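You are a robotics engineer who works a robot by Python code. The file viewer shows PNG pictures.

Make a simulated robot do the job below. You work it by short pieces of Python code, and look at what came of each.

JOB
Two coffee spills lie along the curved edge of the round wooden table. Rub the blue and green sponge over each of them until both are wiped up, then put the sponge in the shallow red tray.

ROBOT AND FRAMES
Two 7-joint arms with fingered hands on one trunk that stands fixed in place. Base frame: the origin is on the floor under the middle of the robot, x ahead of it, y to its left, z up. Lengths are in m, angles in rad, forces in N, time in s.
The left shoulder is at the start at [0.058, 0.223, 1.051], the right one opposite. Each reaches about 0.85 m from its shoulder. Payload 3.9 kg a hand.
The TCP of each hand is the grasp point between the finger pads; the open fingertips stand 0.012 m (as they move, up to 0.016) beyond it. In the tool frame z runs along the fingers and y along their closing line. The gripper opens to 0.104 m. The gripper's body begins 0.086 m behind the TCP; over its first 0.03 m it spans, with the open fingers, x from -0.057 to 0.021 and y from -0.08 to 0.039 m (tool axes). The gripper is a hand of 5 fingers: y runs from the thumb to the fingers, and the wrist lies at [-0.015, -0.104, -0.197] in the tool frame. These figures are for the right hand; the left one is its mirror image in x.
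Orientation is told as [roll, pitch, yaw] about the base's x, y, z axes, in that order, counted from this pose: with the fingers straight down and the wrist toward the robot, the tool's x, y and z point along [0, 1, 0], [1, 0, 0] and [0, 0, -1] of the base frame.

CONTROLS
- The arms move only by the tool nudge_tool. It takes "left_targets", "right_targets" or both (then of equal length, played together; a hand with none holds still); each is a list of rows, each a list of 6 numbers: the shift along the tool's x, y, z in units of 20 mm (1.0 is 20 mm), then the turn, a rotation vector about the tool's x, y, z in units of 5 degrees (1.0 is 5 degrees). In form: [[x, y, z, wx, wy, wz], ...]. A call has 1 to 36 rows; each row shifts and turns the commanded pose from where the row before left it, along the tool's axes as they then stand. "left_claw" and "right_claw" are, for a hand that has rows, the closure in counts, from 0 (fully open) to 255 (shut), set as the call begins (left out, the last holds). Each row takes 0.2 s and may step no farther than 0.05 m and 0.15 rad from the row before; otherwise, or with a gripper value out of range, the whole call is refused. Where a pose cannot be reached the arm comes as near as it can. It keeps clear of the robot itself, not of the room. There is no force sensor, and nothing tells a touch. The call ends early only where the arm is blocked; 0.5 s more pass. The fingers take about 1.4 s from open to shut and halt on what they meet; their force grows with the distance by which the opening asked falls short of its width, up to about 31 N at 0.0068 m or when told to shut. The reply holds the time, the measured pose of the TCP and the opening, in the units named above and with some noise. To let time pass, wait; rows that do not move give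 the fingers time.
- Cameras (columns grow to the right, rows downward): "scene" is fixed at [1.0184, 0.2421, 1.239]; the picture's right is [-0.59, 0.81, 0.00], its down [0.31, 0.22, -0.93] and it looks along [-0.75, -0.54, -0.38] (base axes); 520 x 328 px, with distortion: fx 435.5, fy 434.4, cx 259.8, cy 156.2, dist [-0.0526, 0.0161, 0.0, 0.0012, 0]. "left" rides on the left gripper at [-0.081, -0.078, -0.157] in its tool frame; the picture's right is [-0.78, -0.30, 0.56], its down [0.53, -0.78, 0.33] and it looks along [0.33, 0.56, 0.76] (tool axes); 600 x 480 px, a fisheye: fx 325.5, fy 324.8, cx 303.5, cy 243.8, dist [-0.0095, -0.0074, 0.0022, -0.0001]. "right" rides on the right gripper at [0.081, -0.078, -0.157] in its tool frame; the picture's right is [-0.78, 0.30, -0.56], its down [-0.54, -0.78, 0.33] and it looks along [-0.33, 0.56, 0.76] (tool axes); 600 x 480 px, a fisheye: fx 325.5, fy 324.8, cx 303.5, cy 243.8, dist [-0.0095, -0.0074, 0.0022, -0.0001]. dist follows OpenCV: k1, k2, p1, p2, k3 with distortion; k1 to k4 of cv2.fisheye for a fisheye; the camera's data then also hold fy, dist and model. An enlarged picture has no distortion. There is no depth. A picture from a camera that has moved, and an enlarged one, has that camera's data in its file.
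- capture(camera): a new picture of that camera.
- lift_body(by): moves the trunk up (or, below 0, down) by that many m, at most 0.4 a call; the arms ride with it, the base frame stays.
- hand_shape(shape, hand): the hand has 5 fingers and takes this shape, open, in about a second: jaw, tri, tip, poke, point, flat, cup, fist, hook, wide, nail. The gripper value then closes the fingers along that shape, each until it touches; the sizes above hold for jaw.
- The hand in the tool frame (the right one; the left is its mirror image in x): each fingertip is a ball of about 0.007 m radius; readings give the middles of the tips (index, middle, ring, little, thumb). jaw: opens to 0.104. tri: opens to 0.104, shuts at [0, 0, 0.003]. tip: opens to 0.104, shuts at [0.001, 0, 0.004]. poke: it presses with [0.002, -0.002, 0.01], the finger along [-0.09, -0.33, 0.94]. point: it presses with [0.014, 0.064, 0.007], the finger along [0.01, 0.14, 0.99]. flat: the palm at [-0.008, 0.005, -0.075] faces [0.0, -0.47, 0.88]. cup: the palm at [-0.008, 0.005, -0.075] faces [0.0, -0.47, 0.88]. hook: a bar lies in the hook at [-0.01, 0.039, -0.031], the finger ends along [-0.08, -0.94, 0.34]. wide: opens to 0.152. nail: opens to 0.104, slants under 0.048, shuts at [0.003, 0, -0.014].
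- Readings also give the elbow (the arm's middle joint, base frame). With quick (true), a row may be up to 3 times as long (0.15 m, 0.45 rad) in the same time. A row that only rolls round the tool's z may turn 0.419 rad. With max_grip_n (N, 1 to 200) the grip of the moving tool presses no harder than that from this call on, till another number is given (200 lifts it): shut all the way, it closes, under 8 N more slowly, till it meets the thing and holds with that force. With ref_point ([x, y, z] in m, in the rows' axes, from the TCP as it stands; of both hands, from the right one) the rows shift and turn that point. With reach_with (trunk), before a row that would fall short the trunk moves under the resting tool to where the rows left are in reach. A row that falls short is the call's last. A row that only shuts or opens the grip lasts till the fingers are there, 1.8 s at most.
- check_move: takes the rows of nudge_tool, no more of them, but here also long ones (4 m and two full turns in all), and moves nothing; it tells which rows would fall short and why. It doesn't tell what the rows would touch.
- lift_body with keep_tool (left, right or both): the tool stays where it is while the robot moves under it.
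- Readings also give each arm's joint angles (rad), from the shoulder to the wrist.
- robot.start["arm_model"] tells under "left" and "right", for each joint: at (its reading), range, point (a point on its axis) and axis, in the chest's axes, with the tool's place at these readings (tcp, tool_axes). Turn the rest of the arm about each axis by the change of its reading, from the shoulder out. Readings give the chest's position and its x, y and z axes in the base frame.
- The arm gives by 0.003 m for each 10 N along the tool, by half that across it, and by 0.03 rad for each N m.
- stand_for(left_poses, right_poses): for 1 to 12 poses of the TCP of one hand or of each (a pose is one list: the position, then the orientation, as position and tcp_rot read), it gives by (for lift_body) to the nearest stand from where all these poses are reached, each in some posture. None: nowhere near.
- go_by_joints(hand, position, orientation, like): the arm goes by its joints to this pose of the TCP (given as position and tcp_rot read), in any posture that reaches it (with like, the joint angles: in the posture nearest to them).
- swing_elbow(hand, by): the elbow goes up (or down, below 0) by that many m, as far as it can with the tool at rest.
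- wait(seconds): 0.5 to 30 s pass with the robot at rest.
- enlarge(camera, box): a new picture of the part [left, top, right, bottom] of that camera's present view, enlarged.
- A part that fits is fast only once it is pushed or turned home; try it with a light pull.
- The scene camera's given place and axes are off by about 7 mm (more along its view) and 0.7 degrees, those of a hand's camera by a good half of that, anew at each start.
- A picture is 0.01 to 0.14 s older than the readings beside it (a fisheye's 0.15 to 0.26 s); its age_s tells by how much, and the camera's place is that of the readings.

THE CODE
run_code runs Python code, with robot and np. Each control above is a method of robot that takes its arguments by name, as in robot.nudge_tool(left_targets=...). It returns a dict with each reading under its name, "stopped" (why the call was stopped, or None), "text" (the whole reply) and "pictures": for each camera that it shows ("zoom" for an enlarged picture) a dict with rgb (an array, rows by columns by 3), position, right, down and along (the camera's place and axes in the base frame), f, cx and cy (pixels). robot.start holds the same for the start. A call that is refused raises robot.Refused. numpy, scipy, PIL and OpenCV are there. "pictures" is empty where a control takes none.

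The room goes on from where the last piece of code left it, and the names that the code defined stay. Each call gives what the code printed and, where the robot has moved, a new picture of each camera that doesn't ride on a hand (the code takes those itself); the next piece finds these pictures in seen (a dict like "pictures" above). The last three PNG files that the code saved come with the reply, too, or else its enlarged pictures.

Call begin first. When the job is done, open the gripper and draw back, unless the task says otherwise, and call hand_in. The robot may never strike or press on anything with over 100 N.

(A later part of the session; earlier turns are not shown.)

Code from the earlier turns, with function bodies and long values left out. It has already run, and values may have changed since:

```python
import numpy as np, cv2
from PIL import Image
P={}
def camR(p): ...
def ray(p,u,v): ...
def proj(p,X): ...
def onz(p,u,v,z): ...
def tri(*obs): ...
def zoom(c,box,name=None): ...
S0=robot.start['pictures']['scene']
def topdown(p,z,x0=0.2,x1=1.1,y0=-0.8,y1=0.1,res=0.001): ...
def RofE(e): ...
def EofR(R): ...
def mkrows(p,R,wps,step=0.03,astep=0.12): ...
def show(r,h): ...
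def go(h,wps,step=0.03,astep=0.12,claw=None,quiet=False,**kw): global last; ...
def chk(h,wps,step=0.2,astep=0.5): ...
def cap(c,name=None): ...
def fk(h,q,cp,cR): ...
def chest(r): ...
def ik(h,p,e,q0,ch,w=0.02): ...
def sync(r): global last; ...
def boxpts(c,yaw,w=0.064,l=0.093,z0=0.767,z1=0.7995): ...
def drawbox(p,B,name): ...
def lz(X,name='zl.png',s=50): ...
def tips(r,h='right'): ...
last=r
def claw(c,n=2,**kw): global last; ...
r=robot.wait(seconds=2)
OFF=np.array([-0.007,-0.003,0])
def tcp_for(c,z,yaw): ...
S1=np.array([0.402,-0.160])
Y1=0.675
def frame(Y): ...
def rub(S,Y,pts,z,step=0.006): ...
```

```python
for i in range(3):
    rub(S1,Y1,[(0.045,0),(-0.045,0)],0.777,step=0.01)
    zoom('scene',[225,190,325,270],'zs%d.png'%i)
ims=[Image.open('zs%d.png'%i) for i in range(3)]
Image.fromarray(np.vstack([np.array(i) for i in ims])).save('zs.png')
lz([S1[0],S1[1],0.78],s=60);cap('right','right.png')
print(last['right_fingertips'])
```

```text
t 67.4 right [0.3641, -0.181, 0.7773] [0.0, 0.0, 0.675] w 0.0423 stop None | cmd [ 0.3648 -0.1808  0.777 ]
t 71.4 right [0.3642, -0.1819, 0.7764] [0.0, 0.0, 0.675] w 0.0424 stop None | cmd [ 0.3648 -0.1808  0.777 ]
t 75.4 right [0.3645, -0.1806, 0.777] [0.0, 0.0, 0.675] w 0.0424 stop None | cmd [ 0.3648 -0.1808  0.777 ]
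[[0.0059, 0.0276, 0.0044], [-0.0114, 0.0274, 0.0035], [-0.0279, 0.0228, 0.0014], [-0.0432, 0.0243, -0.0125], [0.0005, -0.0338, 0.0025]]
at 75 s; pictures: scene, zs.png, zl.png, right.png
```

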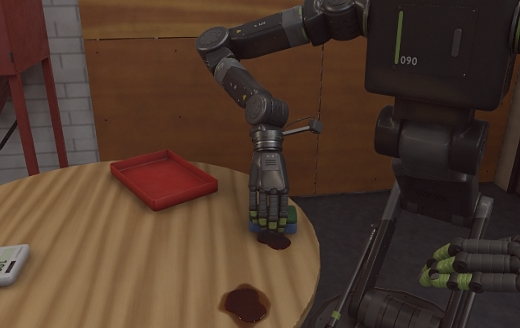

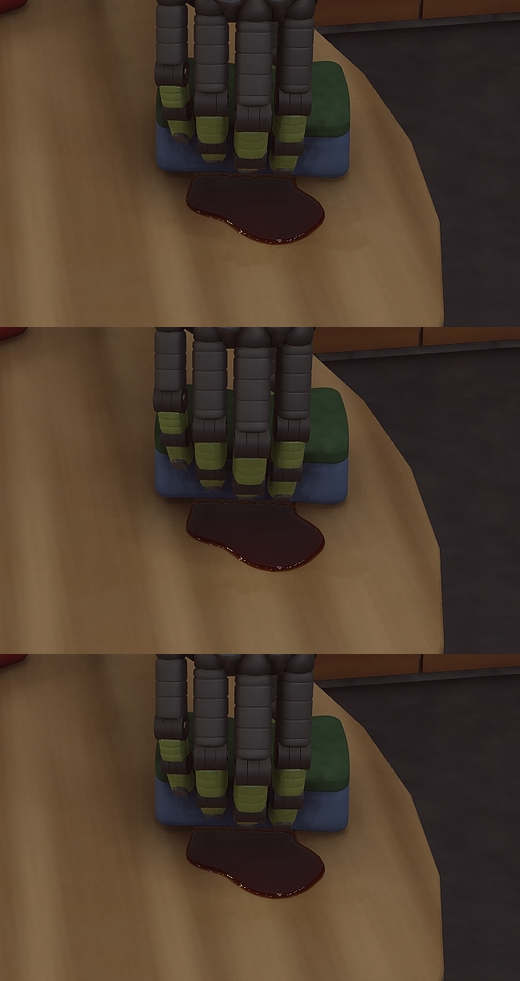

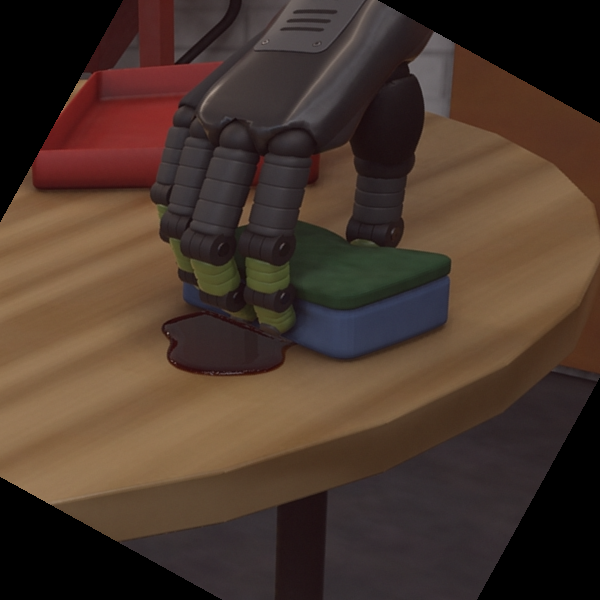

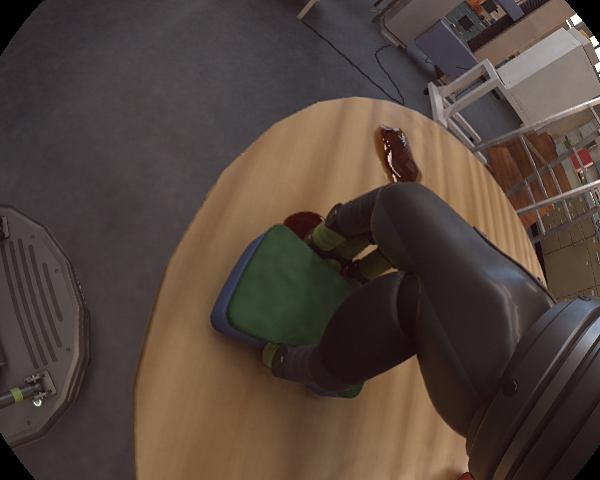

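```python
rub(S1,Y1,[(-0.045,0)],0.7745,step=0.002)
print(last['right_fingertips'])
lz([S1[0]-0.02,S1[1]-0.02,0.775],'zl0.png',s=32)
out=[]
for i in range(3):
    rub(S1,Y1,[(0.045,0),(-0.045,0)],0.7745,step=0.01)
    out.append(zoom('scene',[225,190,325,270])['rgb'])
Image.fromarray(np.vstack(out)).save('zs.png')
lz([S1[0],S1[1],0.78],s=60)
print(last['right_fingertips'])
for o in [np.array(i) for i in ims]+out: print(o[200:225,230:290].reshape(-1,3).mean(0), (o[180:260,170:340,1]<55).sum())
```

```text
t 76.1 right [0.3648, -0.1811, 0.7743] [0.0, 0.0, 0.677] w 0.0424 stop None | cmd [ 0.3648 -0.1808  0.7745]
[[0.0059, 0.0276, 0.0044], [-0.0114, 0.0274, 0.0035], [-0.0279, 0.0228, 0.0014], [-0.0432, 0.0243, -0.0125], [0.0005, -0.0338, 0.0025]]
t 80.1 right [0.3652, -0.1815, 0.7746] [-0.001, -0.002, 0.676] w 0.0423 stop None | cmd [ 0.3648 -0.1808  0.7745]
t 84.1 right [0.3657, -0.1787, 0.7747] [-0.002, -0.004, 0.676] w 0.0423 stop None | cmd [ 0.3648 -0.1808  0.7745]
t 88.1 right [0.3652, -0.1823, 0.7755] [-0.001, -0.002, 0.676] w 0.0423 stop None | cmd [ 0.3648 -0.1808  0.7745]
[[0.0055, 0.0288, 0.0047], [-0.0114, 0.0274, 0.0035], [-0.0279, 0.0228, 0.0014], [-0.0432, 0.0243, -0.0125], [0.0017, -0.0327, 0.003]]
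[38.88266667 22.286      22.88266667] 7221
[39.36066667 22.34533333 22.88466667] 7162
[38.91133333 22.286      22.968     ] 7221
[38.67266667 22.288      22.92066667] 7259
[38.71533333 22.28333333 22.85533333] 7286
[38.686      22.24933333 22.83066667] 7266
at 88 s; pictures: scene, zl0.png, zs.png, zl.png
```

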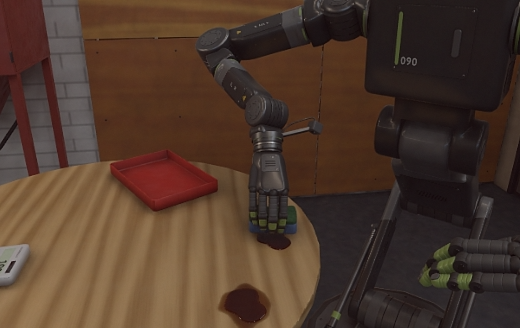

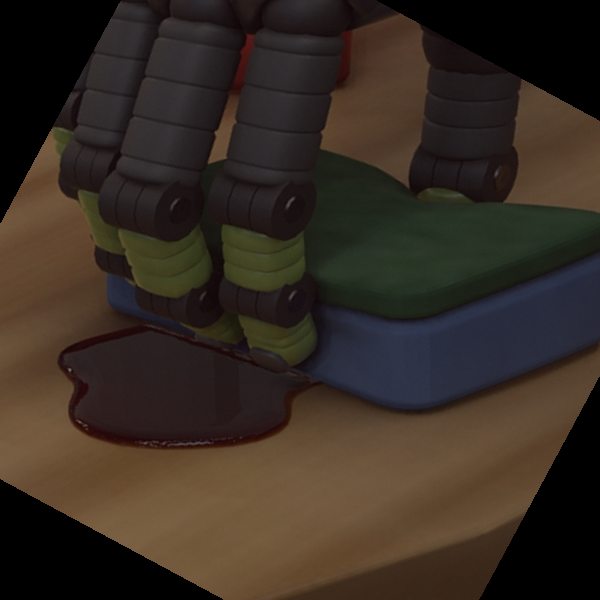

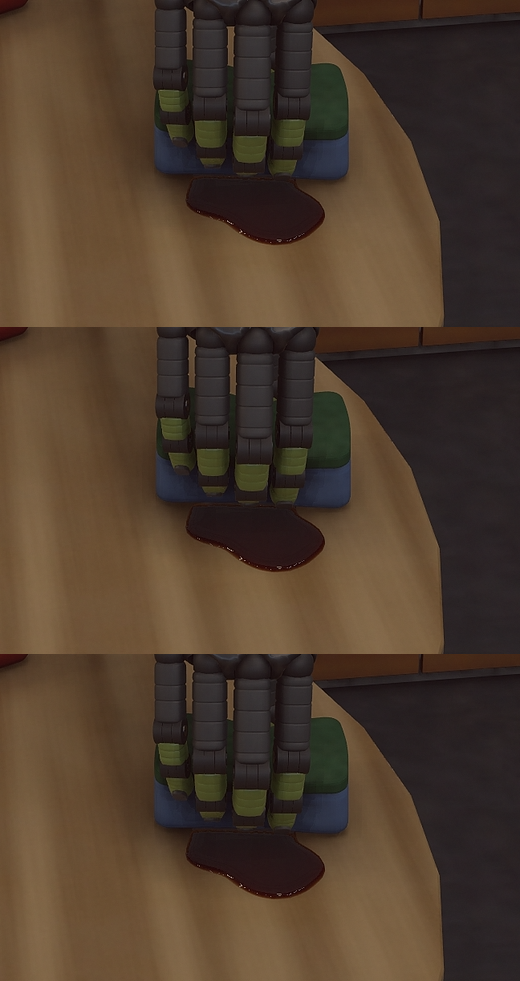

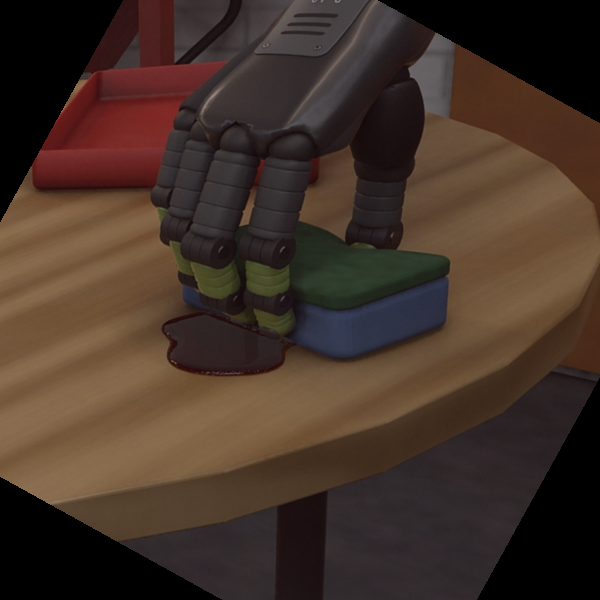

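```python
rub(S1,Y1,[(-0.045,0)],0.80,step=0.008)
lz([S1[0]-0.02,S1[1]-0.02,0.785],'zl0.png',s=45)
go('right',[([0.45,-0.27,0.90],[0,0,0.3])],step=0.02)
Rr=cap('right')
a=topdown(P['right'],0.766,0.33,0.48,-0.24,-0.08,0.0004);b=topdown(Rr,0.765,0.33,0.48,-0.24,-0.08,0.0004)
Image.fromarray(np.hstack([a,b])).save('tr.png')
lz([0.43,-0.22,0.83],s=60);
```

```text
t 89.4 right [0.3649, -0.1817, 0.7986] [0.0, 0.003, 0.675] w 0.0422 stop None | cmd [ 0.3648 -0.1808  0.8   ]
t 91.5 right [0.4499, -0.2711, 0.8995] [0.0, 0.001, 0.301] w 0.0422 stop None | cmd [ 0.45 -0.27  0.9 ]
at 92 s; pictures: scene, zl0.png, tr.png, zl.png
```

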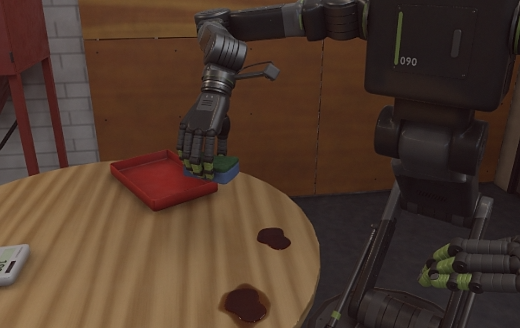

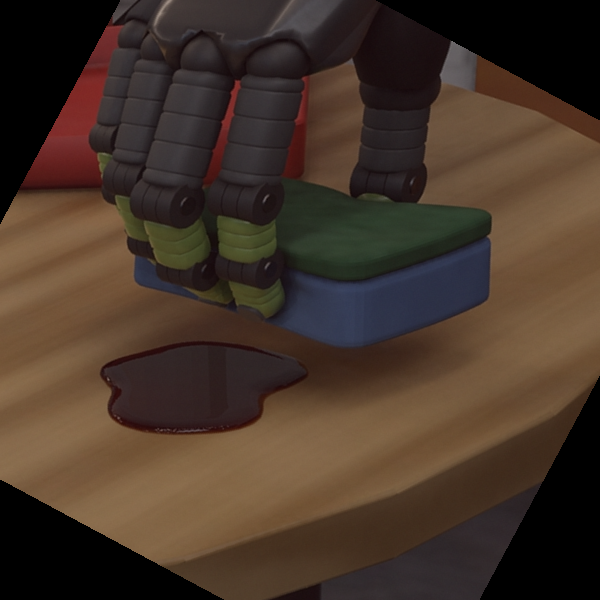

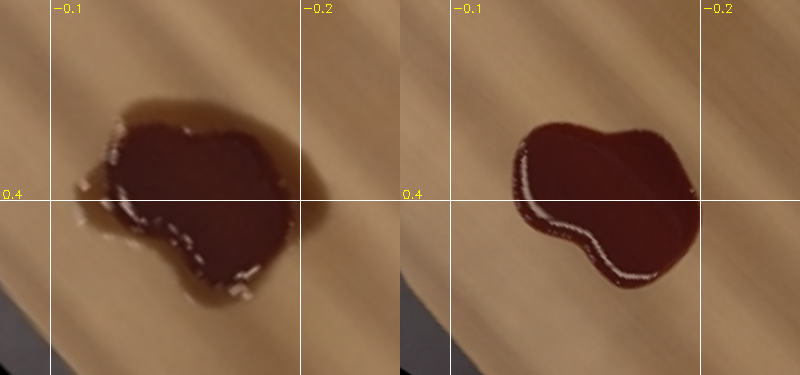

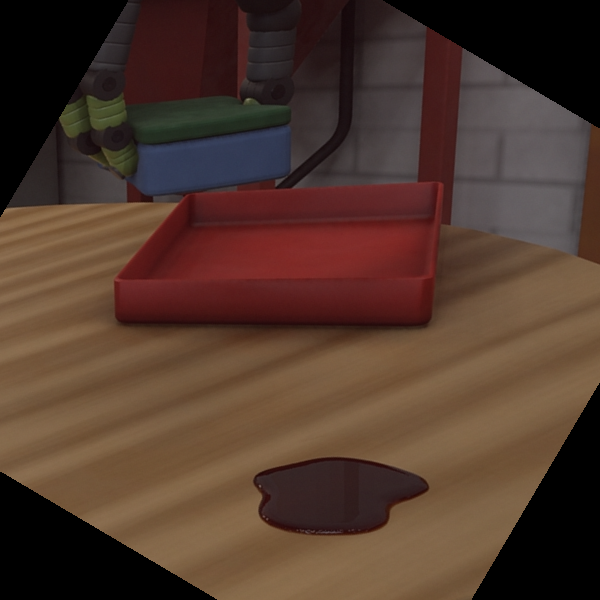

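```python
S_now=cap('scene')
for im in [S0['rgb'],S_now['rgb']]:
    print(im[234:242,266:282].reshape(-1,3).mean(0), im[295:312,235:255].reshape(-1,3).mean(0), im[260:275,200:230].reshape(-1,3).mean(0))
z=zoom('scene',[240,215,310,260],'zs.png')
Image.fromarray(np.hstack([cv2.resize(im[215:260,240:310],None,fx=7,fy=7,interpolation=cv2.INTER_CUBIC) for im in [S0['rgb'],S_now['rgb']]])).save('cmp.png')
uv=proj(Rr,[0.402,-0.16,0.765])[0];print(uv)
zoom('right',[int(uv[0]-55),int(uv[1]-55),int(uv[0]+55),int(uv[1]+55)],'zr.png');
```

```text
[47.6328125 25.7734375 24.515625 ] [49.41176471 25.00882353 23.07058824] [125.55555556  97.58222222  66.79333333]
[46.8203125 24.171875  24.2421875] [49.67941176 25.02352941 22.99117647] [126.30222222  97.90888889  66.51111111]
[103.21371108 270.6726027 ]
at 92 s; pictures: zs.png, cmp.png, zr.png
```

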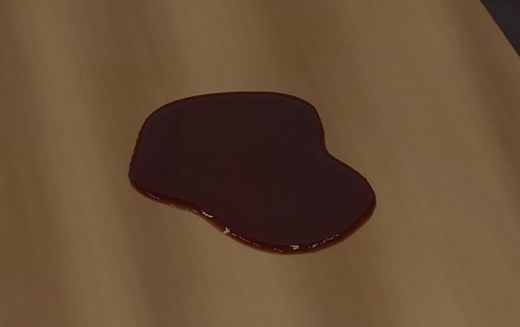

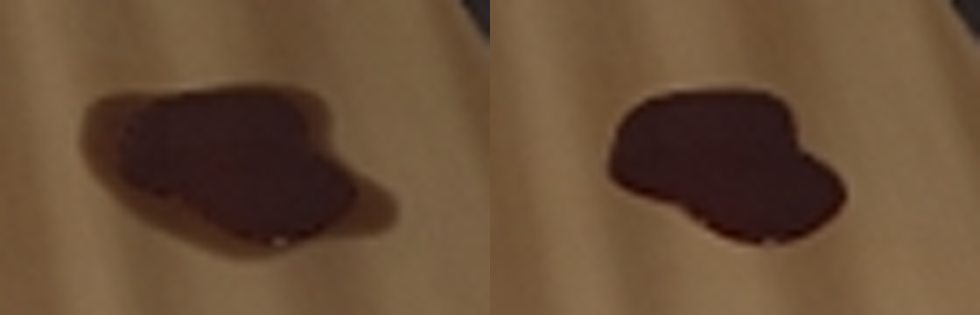

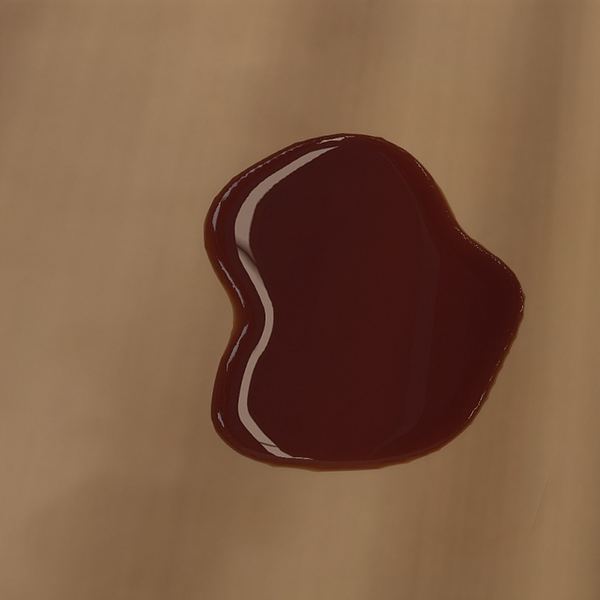

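```python
S1=np.array([0.400,-0.162])
go('right',[(tcp_for(S1,0.83,Y1),[0,0,Y1])],step=0.025,astep=0.1)
go('right',[(tcp_for(S1,0.79,Y1),None)],step=0.012)
go('right',[(tcp_for(S1,0.778,Y1),None)],step=0.004)
for c in [100,70,45]: claw(c,3)
go('right',[(tcp_for(S1,0.786,Y1),None)],step=0.004)
robot.wait(seconds=5)
lz([S1[0],S1[1],0.78],s=45);cap('right','right.png');zoom('scene',[225,190,325,270],'zs.png');
```

```text
t 93.2 right [0.3975, -0.1561, 0.8301] [-0.001, -0.002, 0.671] w 0.0422 stop None | cmd [ 0.398  -0.1547  0.83  ]
t 94.6 right [0.3973, -0.1556, 0.7897] [0.0, -0.004, 0.674] w 0.0422 stop None | cmd [ 0.398  -0.1547  0.79  ]
t 95.6 right [0.3969, -0.1551, 0.7786] [0.0, -0.004, 0.674] w 0.0422 stop None | cmd [ 0.398  -0.1547  0.778 ]
claw 100 w 0.0625 [0.3968, -0.1551, 0.7781] None
claw 70 w 0.0721 [0.3968, -0.1551, 0.7782] None
claw 45 w 0.0836 [0.3968, -0.1551, 0.7782] None
t 100.0 right [0.3974, -0.1553, 0.7851] [0.0, -0.004, 0.674] w 0.0837 stop None | cmd [ 0.398  -0.1547  0.786 ]
at 105 s; pictures: scene, zl.png, right.png, zs.png
```

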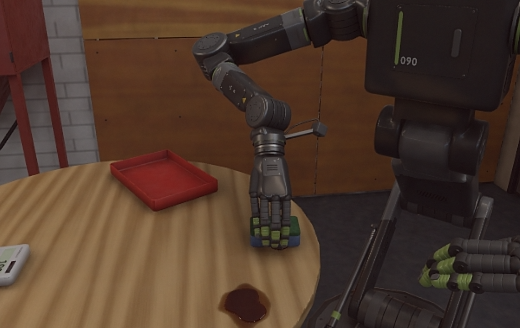

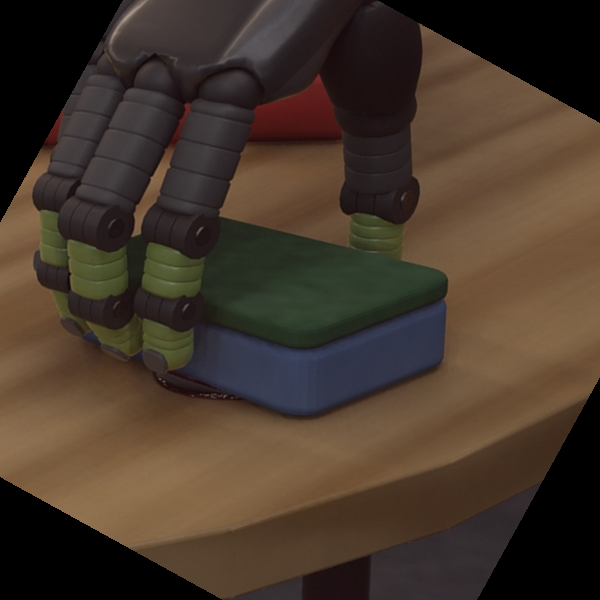

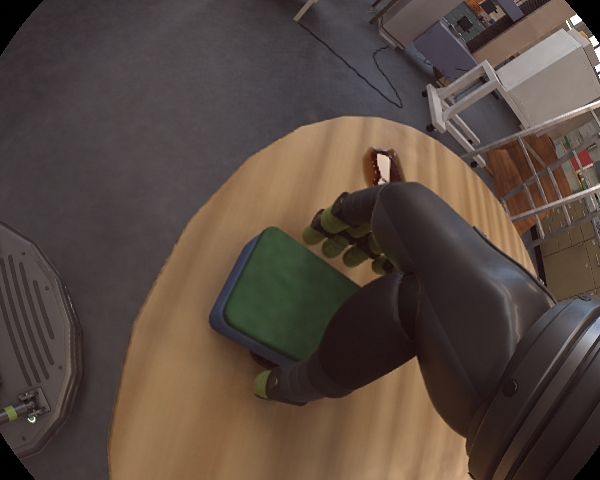

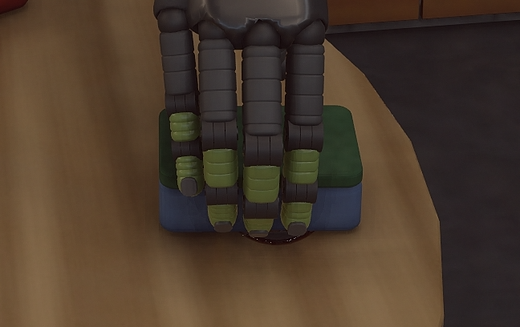

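```python
for c in [95,120,150]: claw(c,3)
robot.wait(seconds=1)
lz([S1[0],S1[1],0.78],'zl0.png',s=45)
def avgpos(n=4):
    return np.mean([robot.wait(seconds=0.5)['right_position'] for i in range(n)],0)
print(avgpos())
for z in [0.782,0.779,0.776]:
    go('right',[(tcp_for(S1,z,Y1),None)],step=0.002)
    print(last['right_fingertips'])
lz([S1[0],S1[1],0.78],s=45);zoom('scene',[225,190,325,270],'zs.png');
```

```text
claw 95 w 0.066 [0.3974, -0.1554, 0.7851] None
claw 120 w 0.0366 [0.3976, -0.1551, 0.7856] None
claw 150 w 0.0402 [0.3973, -0.1554, 0.7852] None
[ 0.397425 -0.1552    0.785425]
t 113.2 right [0.3989, -0.1545, 0.7841] [-0.001, -0.005, 0.674] w 0.0388 stop None | cmd [ 0.398  -0.1547  0.782 ]
[[0.0066, 0.0266, 0.0054], [-0.0106, 0.0247, 0.0043], [-0.0275, 0.0216, 0.001], [-0.0431, 0.021, -0.0126], [0.0012, -0.032, 0.0036]]
t 113.9 right [0.399, -0.1544, 0.7798] [-0.001, -0.005, 0.674] w 0.0393 stop None | cmd [ 0.398  -0.1547  0.779 ]
[[0.0066, 0.0266, 0.0054], [-0.0106, 0.0247, 0.0043], [-0.0282, 0.0207, 0.0008], [-0.0431, 0.021, -0.0126], [0.0012, -0.032, 0.0036]]
t 114.7 right [0.3987, -0.1549, 0.7786] [-0.003, -0.005, 0.673] w 0.0397 stop None | cmd [ 0.398  -0.1547  0.776 ]
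[[0.0066, 0.0266, 0.0054], [-0.0106, 0.0247, 0.0043], [-0.0282, 0.0207, 0.0008], [-0.0431, 0.021, -0.0126], [0.0012, -0.032, 0.0036]]
at 115 s; pictures: scene, zl0.png, zl.png, zs.png
```

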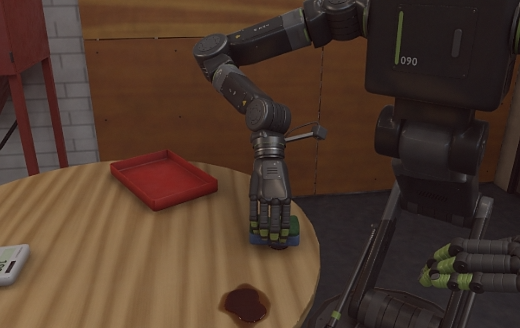

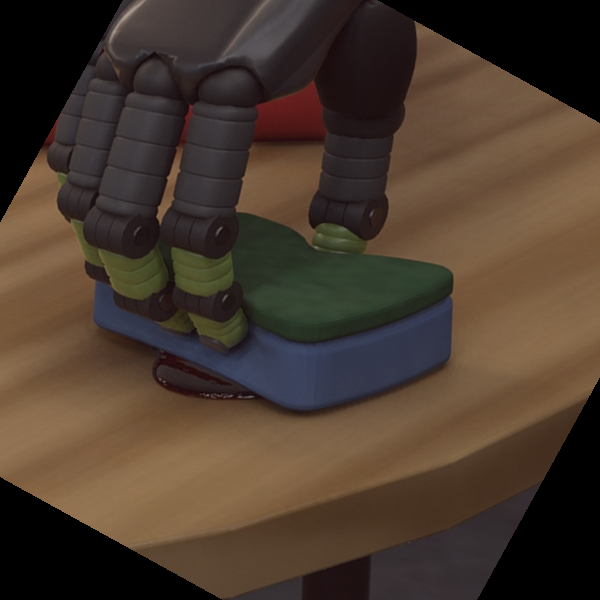

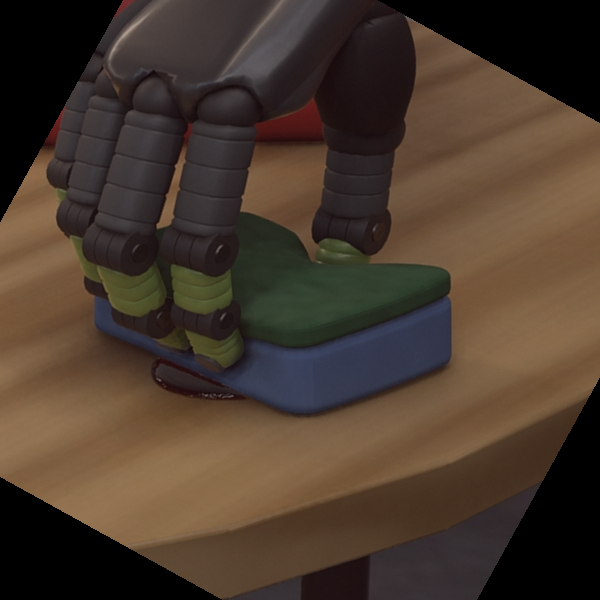

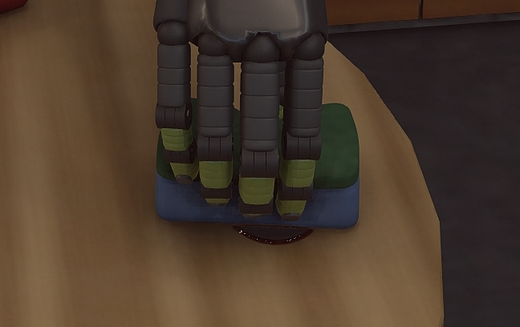

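```python
out=[]
for i in range(3):
    rub(S1,Y1,[(0.045,0),(-0.05,0)],0.776,step=0.008)
    out.append(zoom('scene',[225,190,325,270])['rgb'])
    print(last['right_fingertips'])
Image.fromarray(np.vstack(out)).save('zs.png')
lz([S1[0],S1[1],0.78],s=60);cap('right','right.png');
```

```text
t 118.7 right [0.3618, -0.1844, 0.7788] [-0.004, -0.007, 0.676] w 0.0394 stop None | cmd [ 0.3589 -0.1859  0.776 ]
[[0.0061, 0.0263, 0.0048], [-0.0107, 0.0256, 0.0043], [-0.0278, 0.0247, 0.0012], [-0.0431, 0.021, -0.0126], [0.0015, -0.0318, 0.003]]
t 124.4 right [0.3609, -0.1853, 0.7787] [-0.002, -0.005, 0.676] w 0.0396 stop None | cmd [ 0.3589 -0.1859  0.776 ]
[[0.0061, 0.0263, 0.0048], [-0.0107, 0.0256, 0.0043], [-0.0282, 0.0256, 0.0008], [-0.0431, 0.021, -0.0126], [0.0009, -0.0316, 0.0032]]
t 132.0 right [0.3609, -0.1854, 0.7788] [-0.001, -0.006, 0.675] w 0.0396 stop None | cmd [ 0.3589 -0.1859  0.776 ]
[[0.0061, 0.0263, 0.0048], [-0.0107, 0.0256, 0.0043], [-0.0282, 0.0256, 0.0008], [-0.0431, 0.021, -0.0126], [0.0009, -0.0316, 0.0032]]
at 132 s; pictures: scene, zs.png, zl.png, right.png
```

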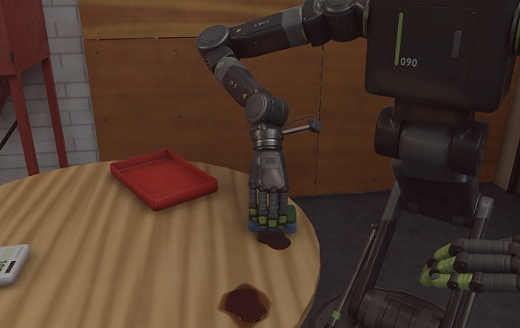

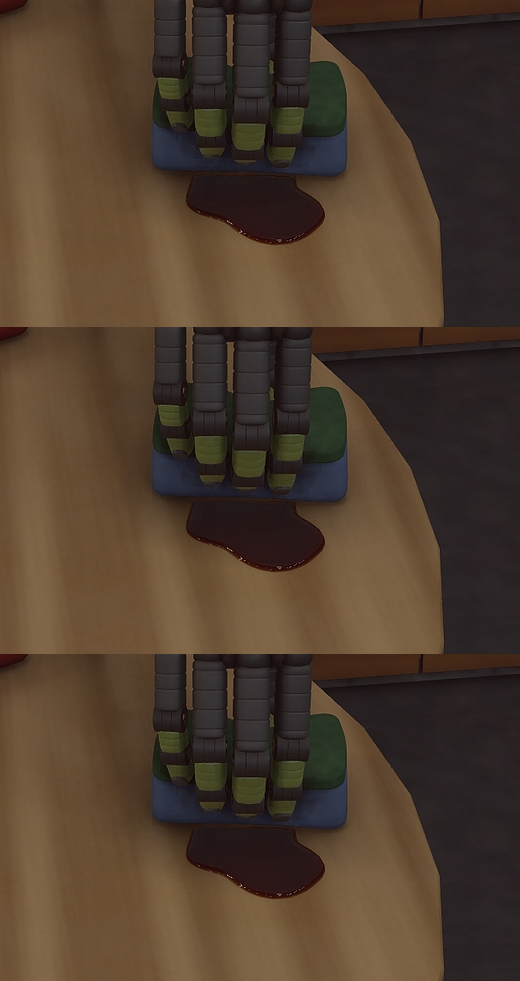

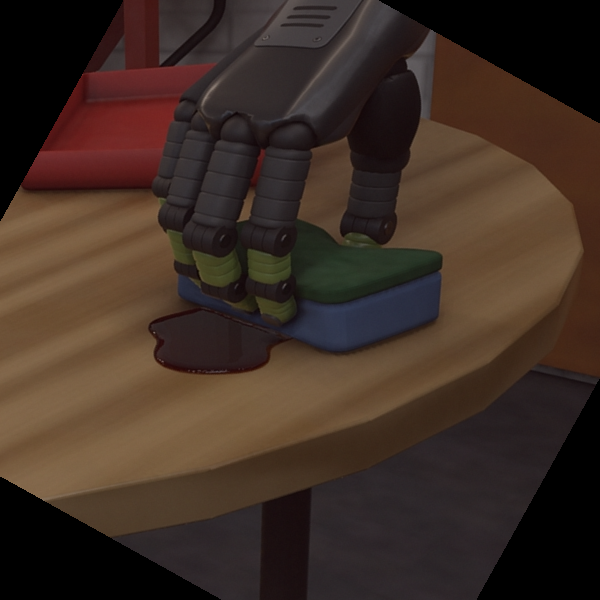

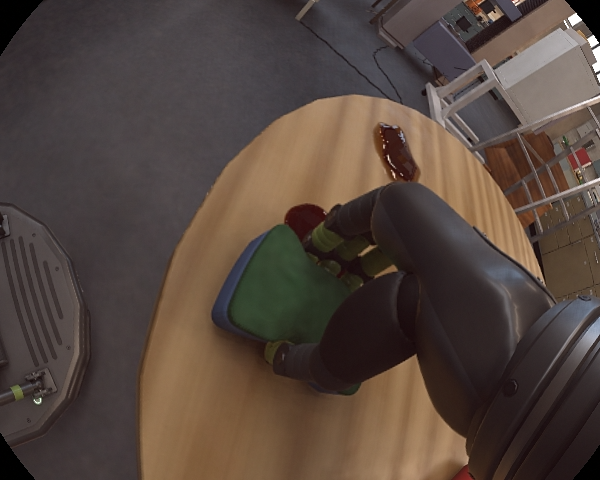

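```python
def stat(o): return o[200:225,230:290].reshape(-1,3).mean(0).round(2), int((o[185:260,170:340,1]<45).sum()), o[270:300,100:200].reshape(-1,3).mean(0).round(1)
for o in [np.array(i) for i in ims]+out: print(stat(o))
rub(S1,Y1,[(-0.05,0)],0.772,step=0.002)
lz([S1[0]-0.02,S1[1]-0.02,0.775],'zl0.png',s=36)
out=[]
for i in range(3):
    rub(S1,Y1,[(0.04,0),(-0.04,0),(0.04,0),(-0.05,0)],0.772,step=0.022)
    out.append(zoom('scene',[225,190,325,270])['rgb'])
    print(last['right_fingertips'],stat(out[-1]))
Image.fromarray(np.vstack(out)).save('zs.png')
lz([S1[0],S1[1],0.78],s=60);
```

```text
(array([38.88, 22.29, 22.88]), 6096, array([115.3,  88.9,  60.9]))
(array([39.36, 22.35, 22.88]), 6077, array([116. ,  89.4,  61.3]))
(array([38.91, 22.29, 22.97]), 6105, array([115.2,  88.8,  60.7]))
(array([40.24, 22.37, 22.83]), 6024, array([115.3,  88.9,  61. ]))
(array([40.26, 22.36, 22.87]), 6016, array([115.7,  89.3,  61.2]))
(array([40.45, 22.39, 22.89]), 6017, array([115.3,  88.9,  60.9]))
t 133.5 right [0.3604, -0.1837, 0.7755] [-0.003, -0.009, 0.674] w 0.0394 stop None | cmd [ 0.3589 -0.1859  0.772 ]
t 138.8 right [0.3599, -0.1872, 0.7744] [-0.003, -0.007, 0.674] w 0.0394 stop None | cmd [ 0.3589 -0.1859  0.772 ]
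[[0.0061, 0.0263, 0.0048], [-0.0107, 0.0256, 0.0043], [-0.0282, 0.0256, 0.0008], [-0.0428, 0.0223, -0.0116], [0.0004, -0.0312, 0.0032]] (array([40.85, 22.36, 22.87]), 6015, array([115.7,  89.3,  61.3]))
t 144.8 right [0.3627, -0.184, 0.7742] [-0.002, -0.005, 0.675] w 0.0394 stop None | cmd [ 0.3589 -0.1859  0.772 ]
[[0.0061, 0.0263, 0.0048], [-0.0107, 0.0256, 0.0043], [-0.0282, 0.0256, 0.0008], [-0.0428, 0.0223, -0.0116], [0.0001, -0.0312, 0.0027]] (array([40.13, 22.36, 22.93]), 6044, array([115.6,  89.2,  61.2]))
t 151.2 right [0.3595, -0.1863, 0.7742] [-0.004, -0.005, 0.675] w 0.0397 stop None | cmd [ 0.3589 -0.1859  0.772 ]
[[0.0061, 0.0263, 0.0048], [-0.0107, 0.0256, 0.0043], [-0.0282, 0.0256, 0.0008], [-0.0428, 0.0223, -0.0116], [-0.0001, -0.0303, 0.0026]] (array([40.62, 22.37, 22.89]), 6015, array([115.1,  88.8,  60.8]))
at 151 s; pictures: scene, zl0.png, zs.png, zl.png
```

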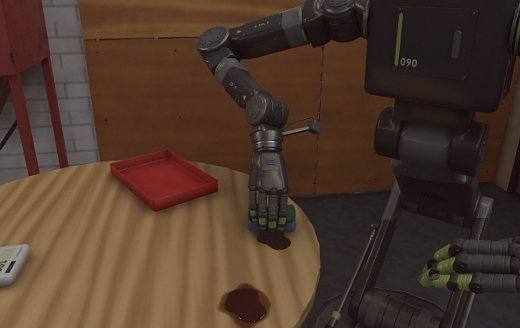

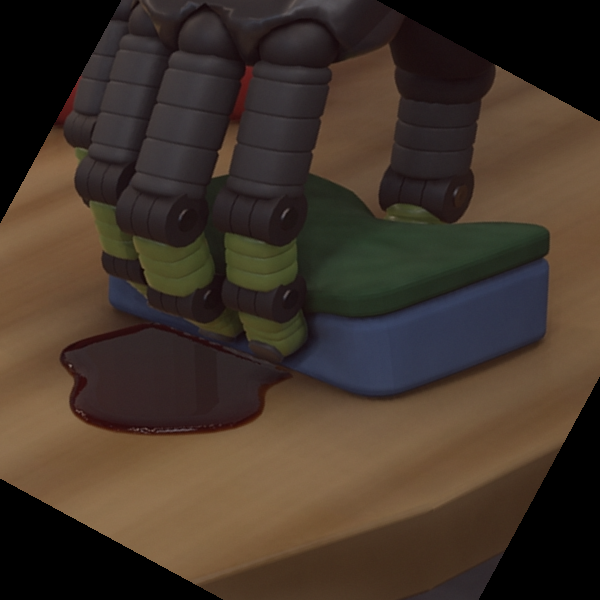

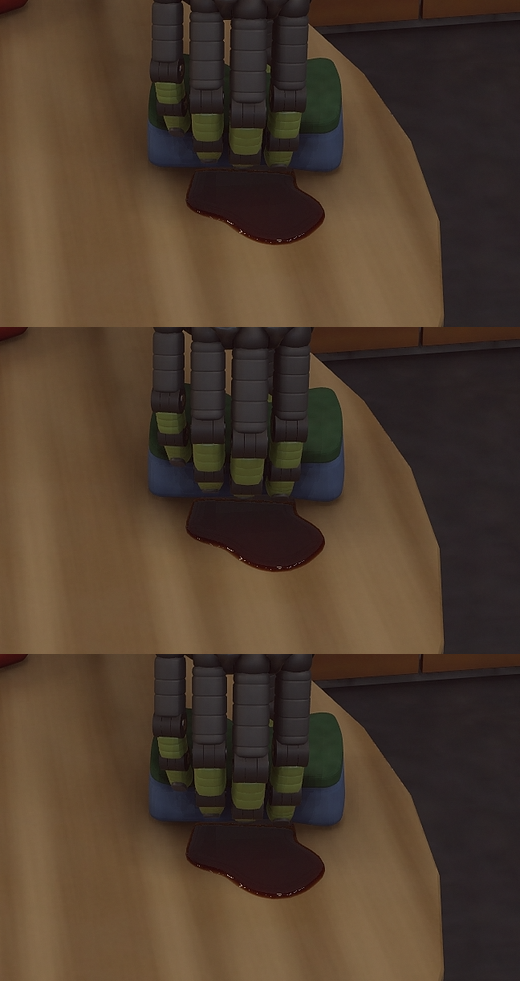

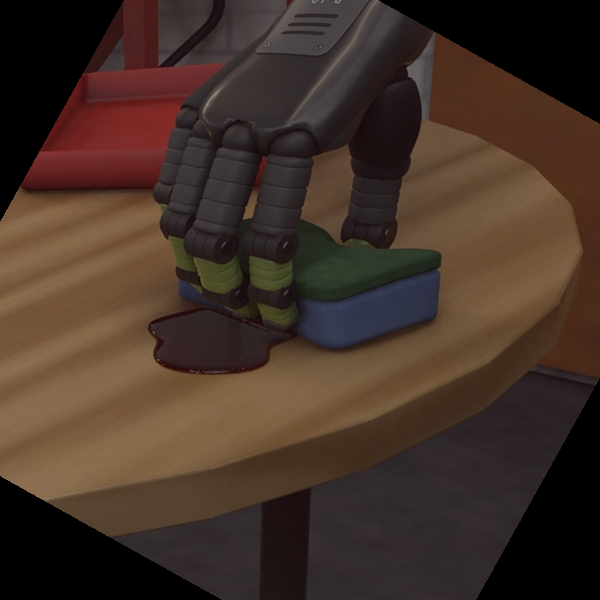

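```python
rub(S1,Y1,[(-0.05,0)],0.775,step=0.002)
out=[]
for b in [-0.02,-0.035,-0.05]:
    rub(S1,Y1,[(-0.05,b),(0.045,b),(-0.05,b)],0.775,step=0.012)
    out.append(zoom('scene',[225,190,325,270])['rgb'])
    print(last['right_fingertips'],stat(out[-1]))
Image.fromarray(np.vstack(out)).save('zs.png')
lz([S1[0],S1[1],0.78],s=60);
```

```text
t 152.5 right [0.3596, -0.1856, 0.776] [-0.004, -0.003, 0.675] w 0.0397 stop None | cmd [ 0.3589 -0.1859  0.775 ]
t 157.2 right [0.3726, -0.2001, 0.7763] [-0.002, -0.003, 0.675] w 0.0397 stop None | cmd [ 0.3714 -0.2015  0.775 ]
[[0.0059, 0.0266, 0.0049], [-0.0107, 0.0256, 0.0043], [-0.0282, 0.0256, 0.0008], [-0.0428, 0.0223, -0.0116], [-0.0007, -0.0319, 0.003]] (array([41.85, 22.46, 22.79]), 6102, array([114.7,  88.3,  60.1]))
t 162.5 right [0.3824, -0.2139, 0.7765] [-0.001, -0.004, 0.673] w 0.0398 stop None | cmd [ 0.3808 -0.2132  0.775 ]
[[0.0059, 0.0266, 0.0049], [-0.0107, 0.0256, 0.0043], [-0.0282, 0.0256, 0.0008], [-0.0428, 0.0223, -0.0116], [-0.0007, -0.0319, 0.003]] (array([43.12, 22.57, 22.86]), 6094, array([114.9,  88.2,  59.5]))
t 167.9 right [0.3907, -0.2253, 0.777] [-0.001, -0.005, 0.675] w 0.0398 stop None | cmd [ 0.3902 -0.2249  0.775 ]
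[[0.0059, 0.0266, 0.0049], [-0.0107, 0.0256, 0.0043], [-0.0282, 0.0256, 0.0008], [-0.0428, 0.0223, -0.0116], [-0.0007, -0.0319, 0.003]] (array([43.75, 22.58, 22.81]), 6041, array([114.3,  87.7,  58.9]))
at 168 s; pictures: scene, zs.png, zl.png
```

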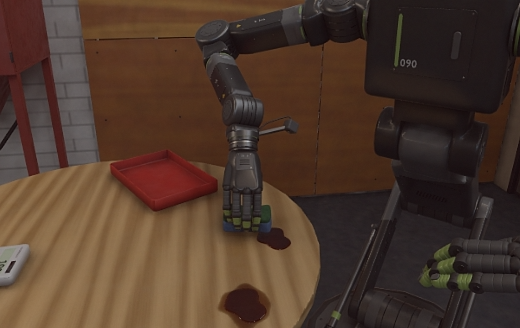

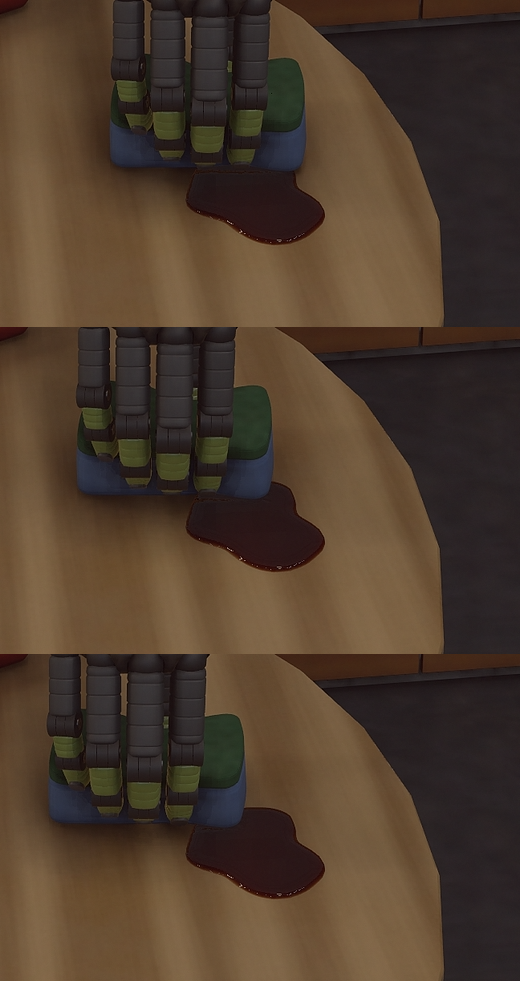

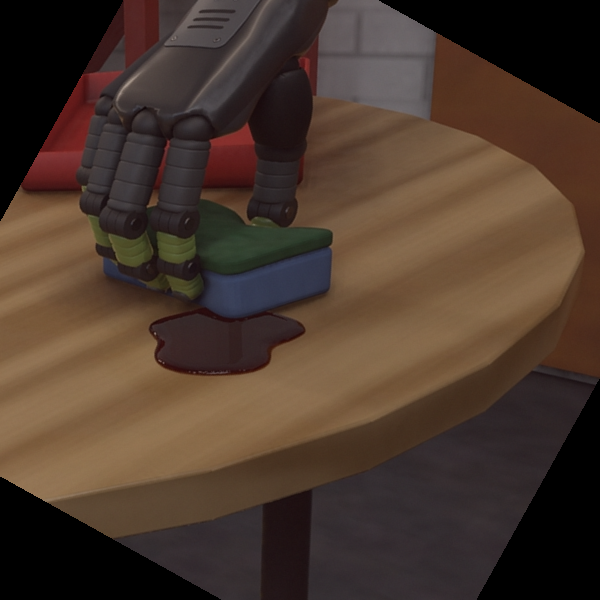

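```python
rub(S1,Y1,[(-0.05,-0.05)],0.82,step=0.01)
S2=np.array([0.587,-0.091]);Y2=0.07
t,n=frame(Y2)
st=S2-0.085*t-0.048*n
go('right',[(tcp_for(st,0.82,Y2),[0,0,Y2])],step=0.02,astep=0.1)
A0=zoom('scene',[205,268,295,328])
lz([st[0],st[1],0.81],'zl0.png',s=50)
rub(S2,Y2,[(-0.085,-0.048)],0.79,step=0.01)
rub(S2,Y2,[(-0.085,-0.048)],0.776,step=0.004)
rub(S2,Y2,[(0.08,-0.048)],0.776,step=0.012)
rub(S2,Y2,[(0.08,-0.048)],0.82,step=0.012)
go('right',[([0.56,-0.22,0.87],None)],step=0.03)
A1=zoom('scene',[205,268,295,328])
Image.fromarray(np.vstack([A0['rgb'],A1['rgb']])).save('zs.png')
Rr=cap('right')
Image.fromarray(np.hstack([topdown(p,0.765,0.33,0.68,-0.25,0.0,0.0005) for p in [P['right'],Rr]])).save('tr.png')
```

```text
t 170.1 right [0.3895, -0.2253, 0.8196] [-0.002, -0.002, 0.674] w 0.0396 stop None | cmd [ 0.3902 -0.2249  0.82  ]
t 172.4 right [0.5085, -0.1375, 0.819] [-0.005, 0.003, 0.07] w 0.0396 stop None | cmd [ 0.5081 -0.1376  0.82  ]
t 173.4 right [0.5093, -0.1382, 0.7877] [-0.003, 0.001, 0.07] w 0.0396 stop None | cmd [ 0.5081 -0.1376  0.79  ]
t 174.5 right [0.5084, -0.1382, 0.7782] [-0.005, 0.001, 0.072] w 0.0401 stop None | cmd [ 0.5081 -0.1376  0.776 ]
t 177.7 right [0.6726, -0.1261, 0.7773] [-0.004, 0.005, 0.072] w 0.0405 stop None | cmd [ 0.6727 -0.1261  0.776 ]
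t 179.2 right [0.6743, -0.1253, 0.8193] [-0.001, 0.001, 0.072] w 0.0403 stop None | cmd [ 0.6727 -0.1261  0.82  ]
t 180.8 right [0.5602, -0.2189, 0.8688] [-0.001, -0.001, 0.071] w 0.0401 stop None | cmd [ 0.56 -0.22  0.87]
at 181 s; pictures: scene, zl0.png, zs.png, tr.png
```

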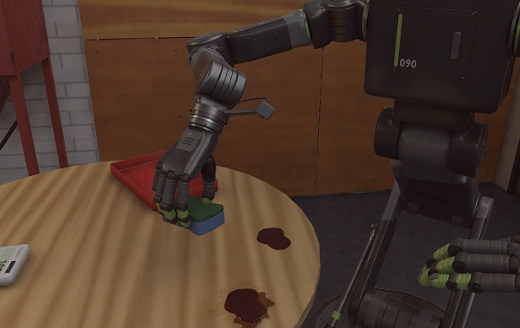

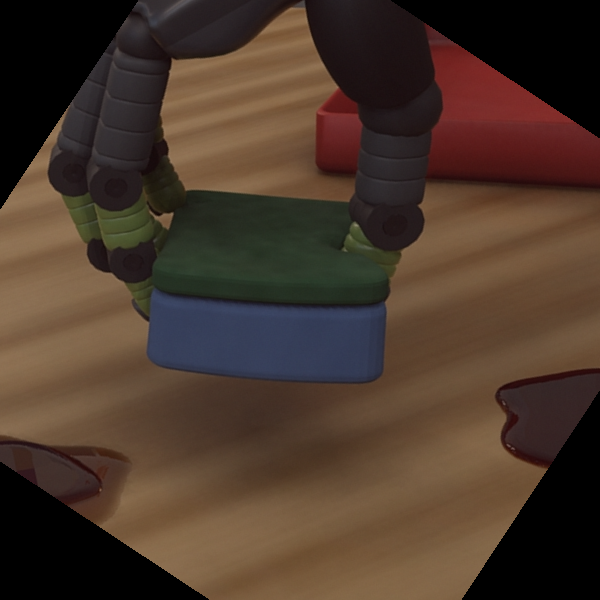

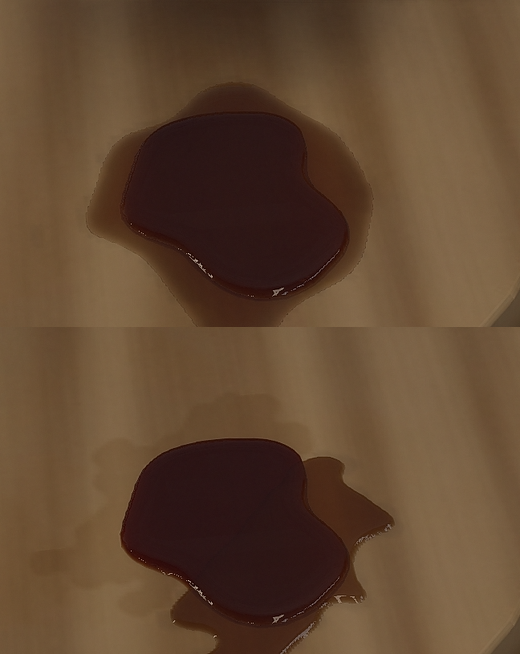

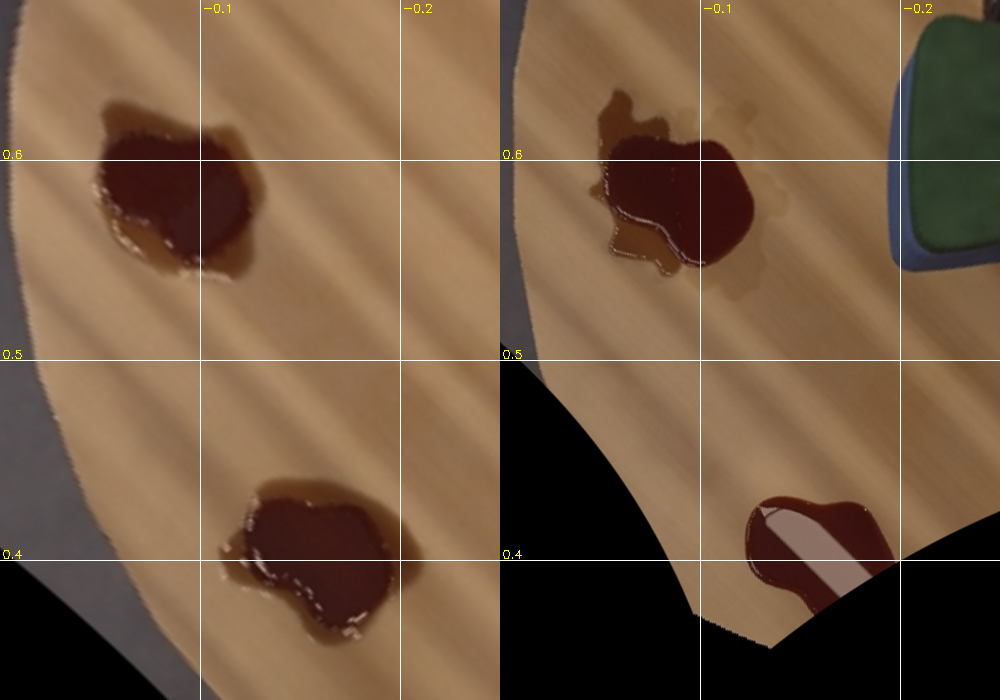

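```python
def enh(im,lo=50,hi=120):
    g=cv2.GaussianBlur(im.astype(np.float32),(0,0),1.2)
    ratio=g[...,2]/(g[...,0]+1e-3)
    m=np.median(ratio)
    return np.clip((ratio-m)*1500+128,0,255).astype(np.uint8)
Z1=zoom('scene',[230,210,320,268])
a=zoom('scene',[200,270,290,328])
robot.wait(seconds=25)
b=zoom('scene',[200,270,290,328])
g3=lambda x: np.dstack([x]*3)
Image.fromarray(np.vstack([np.hstack([p['rgb'],g3(enh(p['rgb']))]) for p in [Z1,a,b]])).save('zs.png')
```

```text
at 206 s; pictures: scene, zs.png
```

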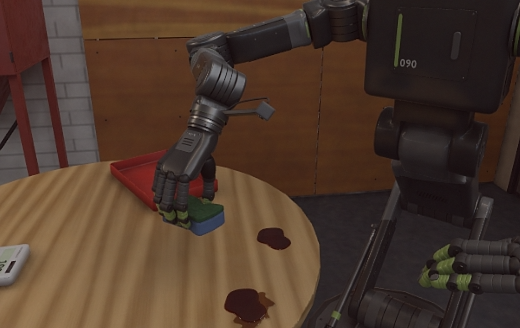

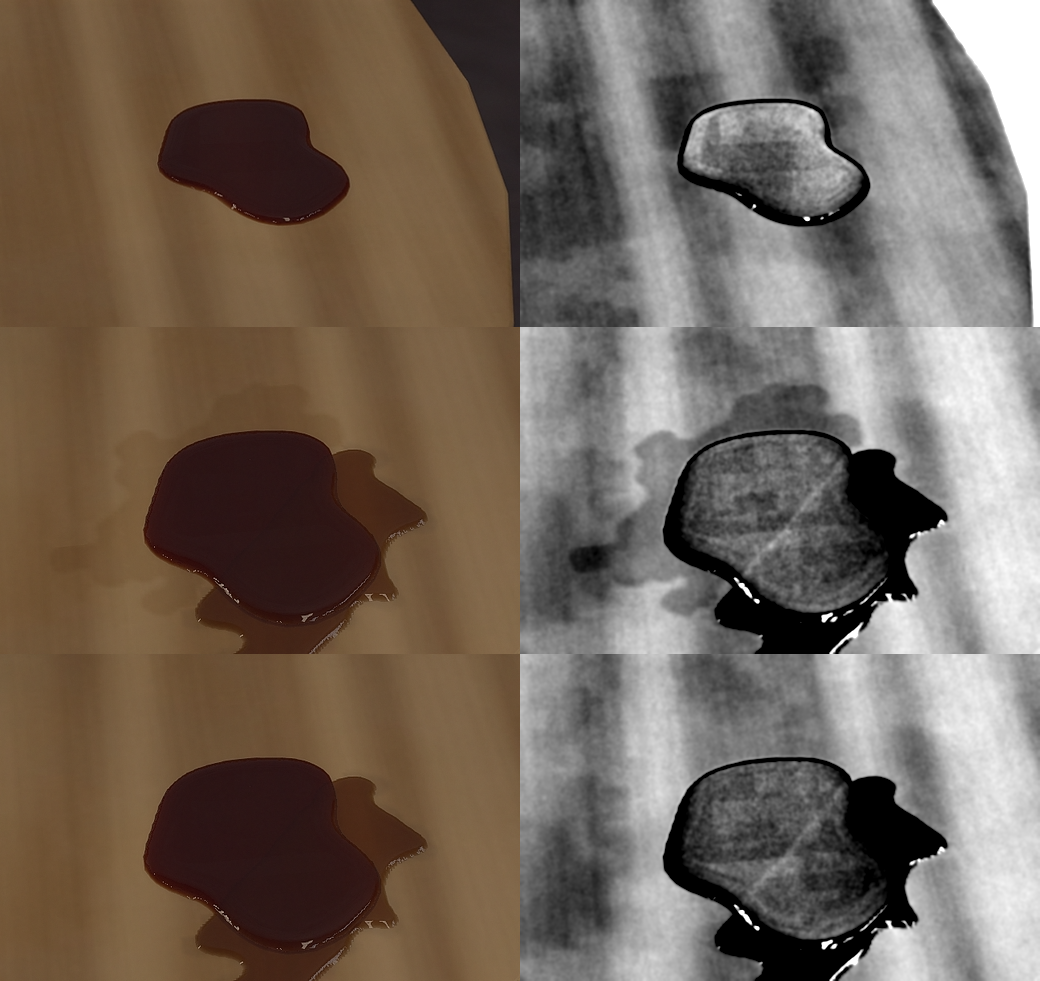

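```python
st=S2-0.075*t
go('right',[(tcp_for(st,0.82,Y2),[0,0,Y2])],step=0.025,astep=0.1)
rub(S2,Y2,[(-0.075,0)],0.79,step=0.01)
rub(S2,Y2,[(-0.075,0)],0.776,step=0.004)
rub(S2,Y2,[(0.06,0),(0.06,0.02),(-0.06,0.02),(-0.06,-0.02),(0.06,-0.02),(0.06,0.0),(-0.075,0)],0.776,step=0.012)
zoom('scene',[200,250,310,328],'zs.png')
lz([S2[0],S2[1],0.78],s=70);print(last['right_fingertips'])
```

```text
t 207.7 right [0.5158, -0.0898, 0.8186] [-0.001, -0.001, 0.071] w 0.0401 stop None | cmd [ 0.5147 -0.0891  0.82  ]
t 209.2 right [0.5152, -0.0894, 0.7891] [-0.001, 0.001, 0.072] w 0.0401 stop None | cmd [ 0.5147 -0.0891  0.79  ]
t 210.4 right [0.5153, -0.0889, 0.7783] [-0.001, 0.001, 0.072] w 0.0403 stop None | cmd [ 0.5147 -0.0891  0.776 ]
t 221.6 right [0.5157, -0.0895, 0.7781] [-0.001, -0.002, 0.07] w 0.0397 stop None | cmd [ 0.5147 -0.0891  0.776 ]
[[0.0059, 0.0266, 0.0049], [-0.0107, 0.0256, 0.0043], [-0.0279, 0.0261, 0.0009], [-0.0432, 0.0213, -0.0123], [0.0005, -0.0316, 0.0034]]
at 222 s; pictures: scene, zs.png, zl.png
```

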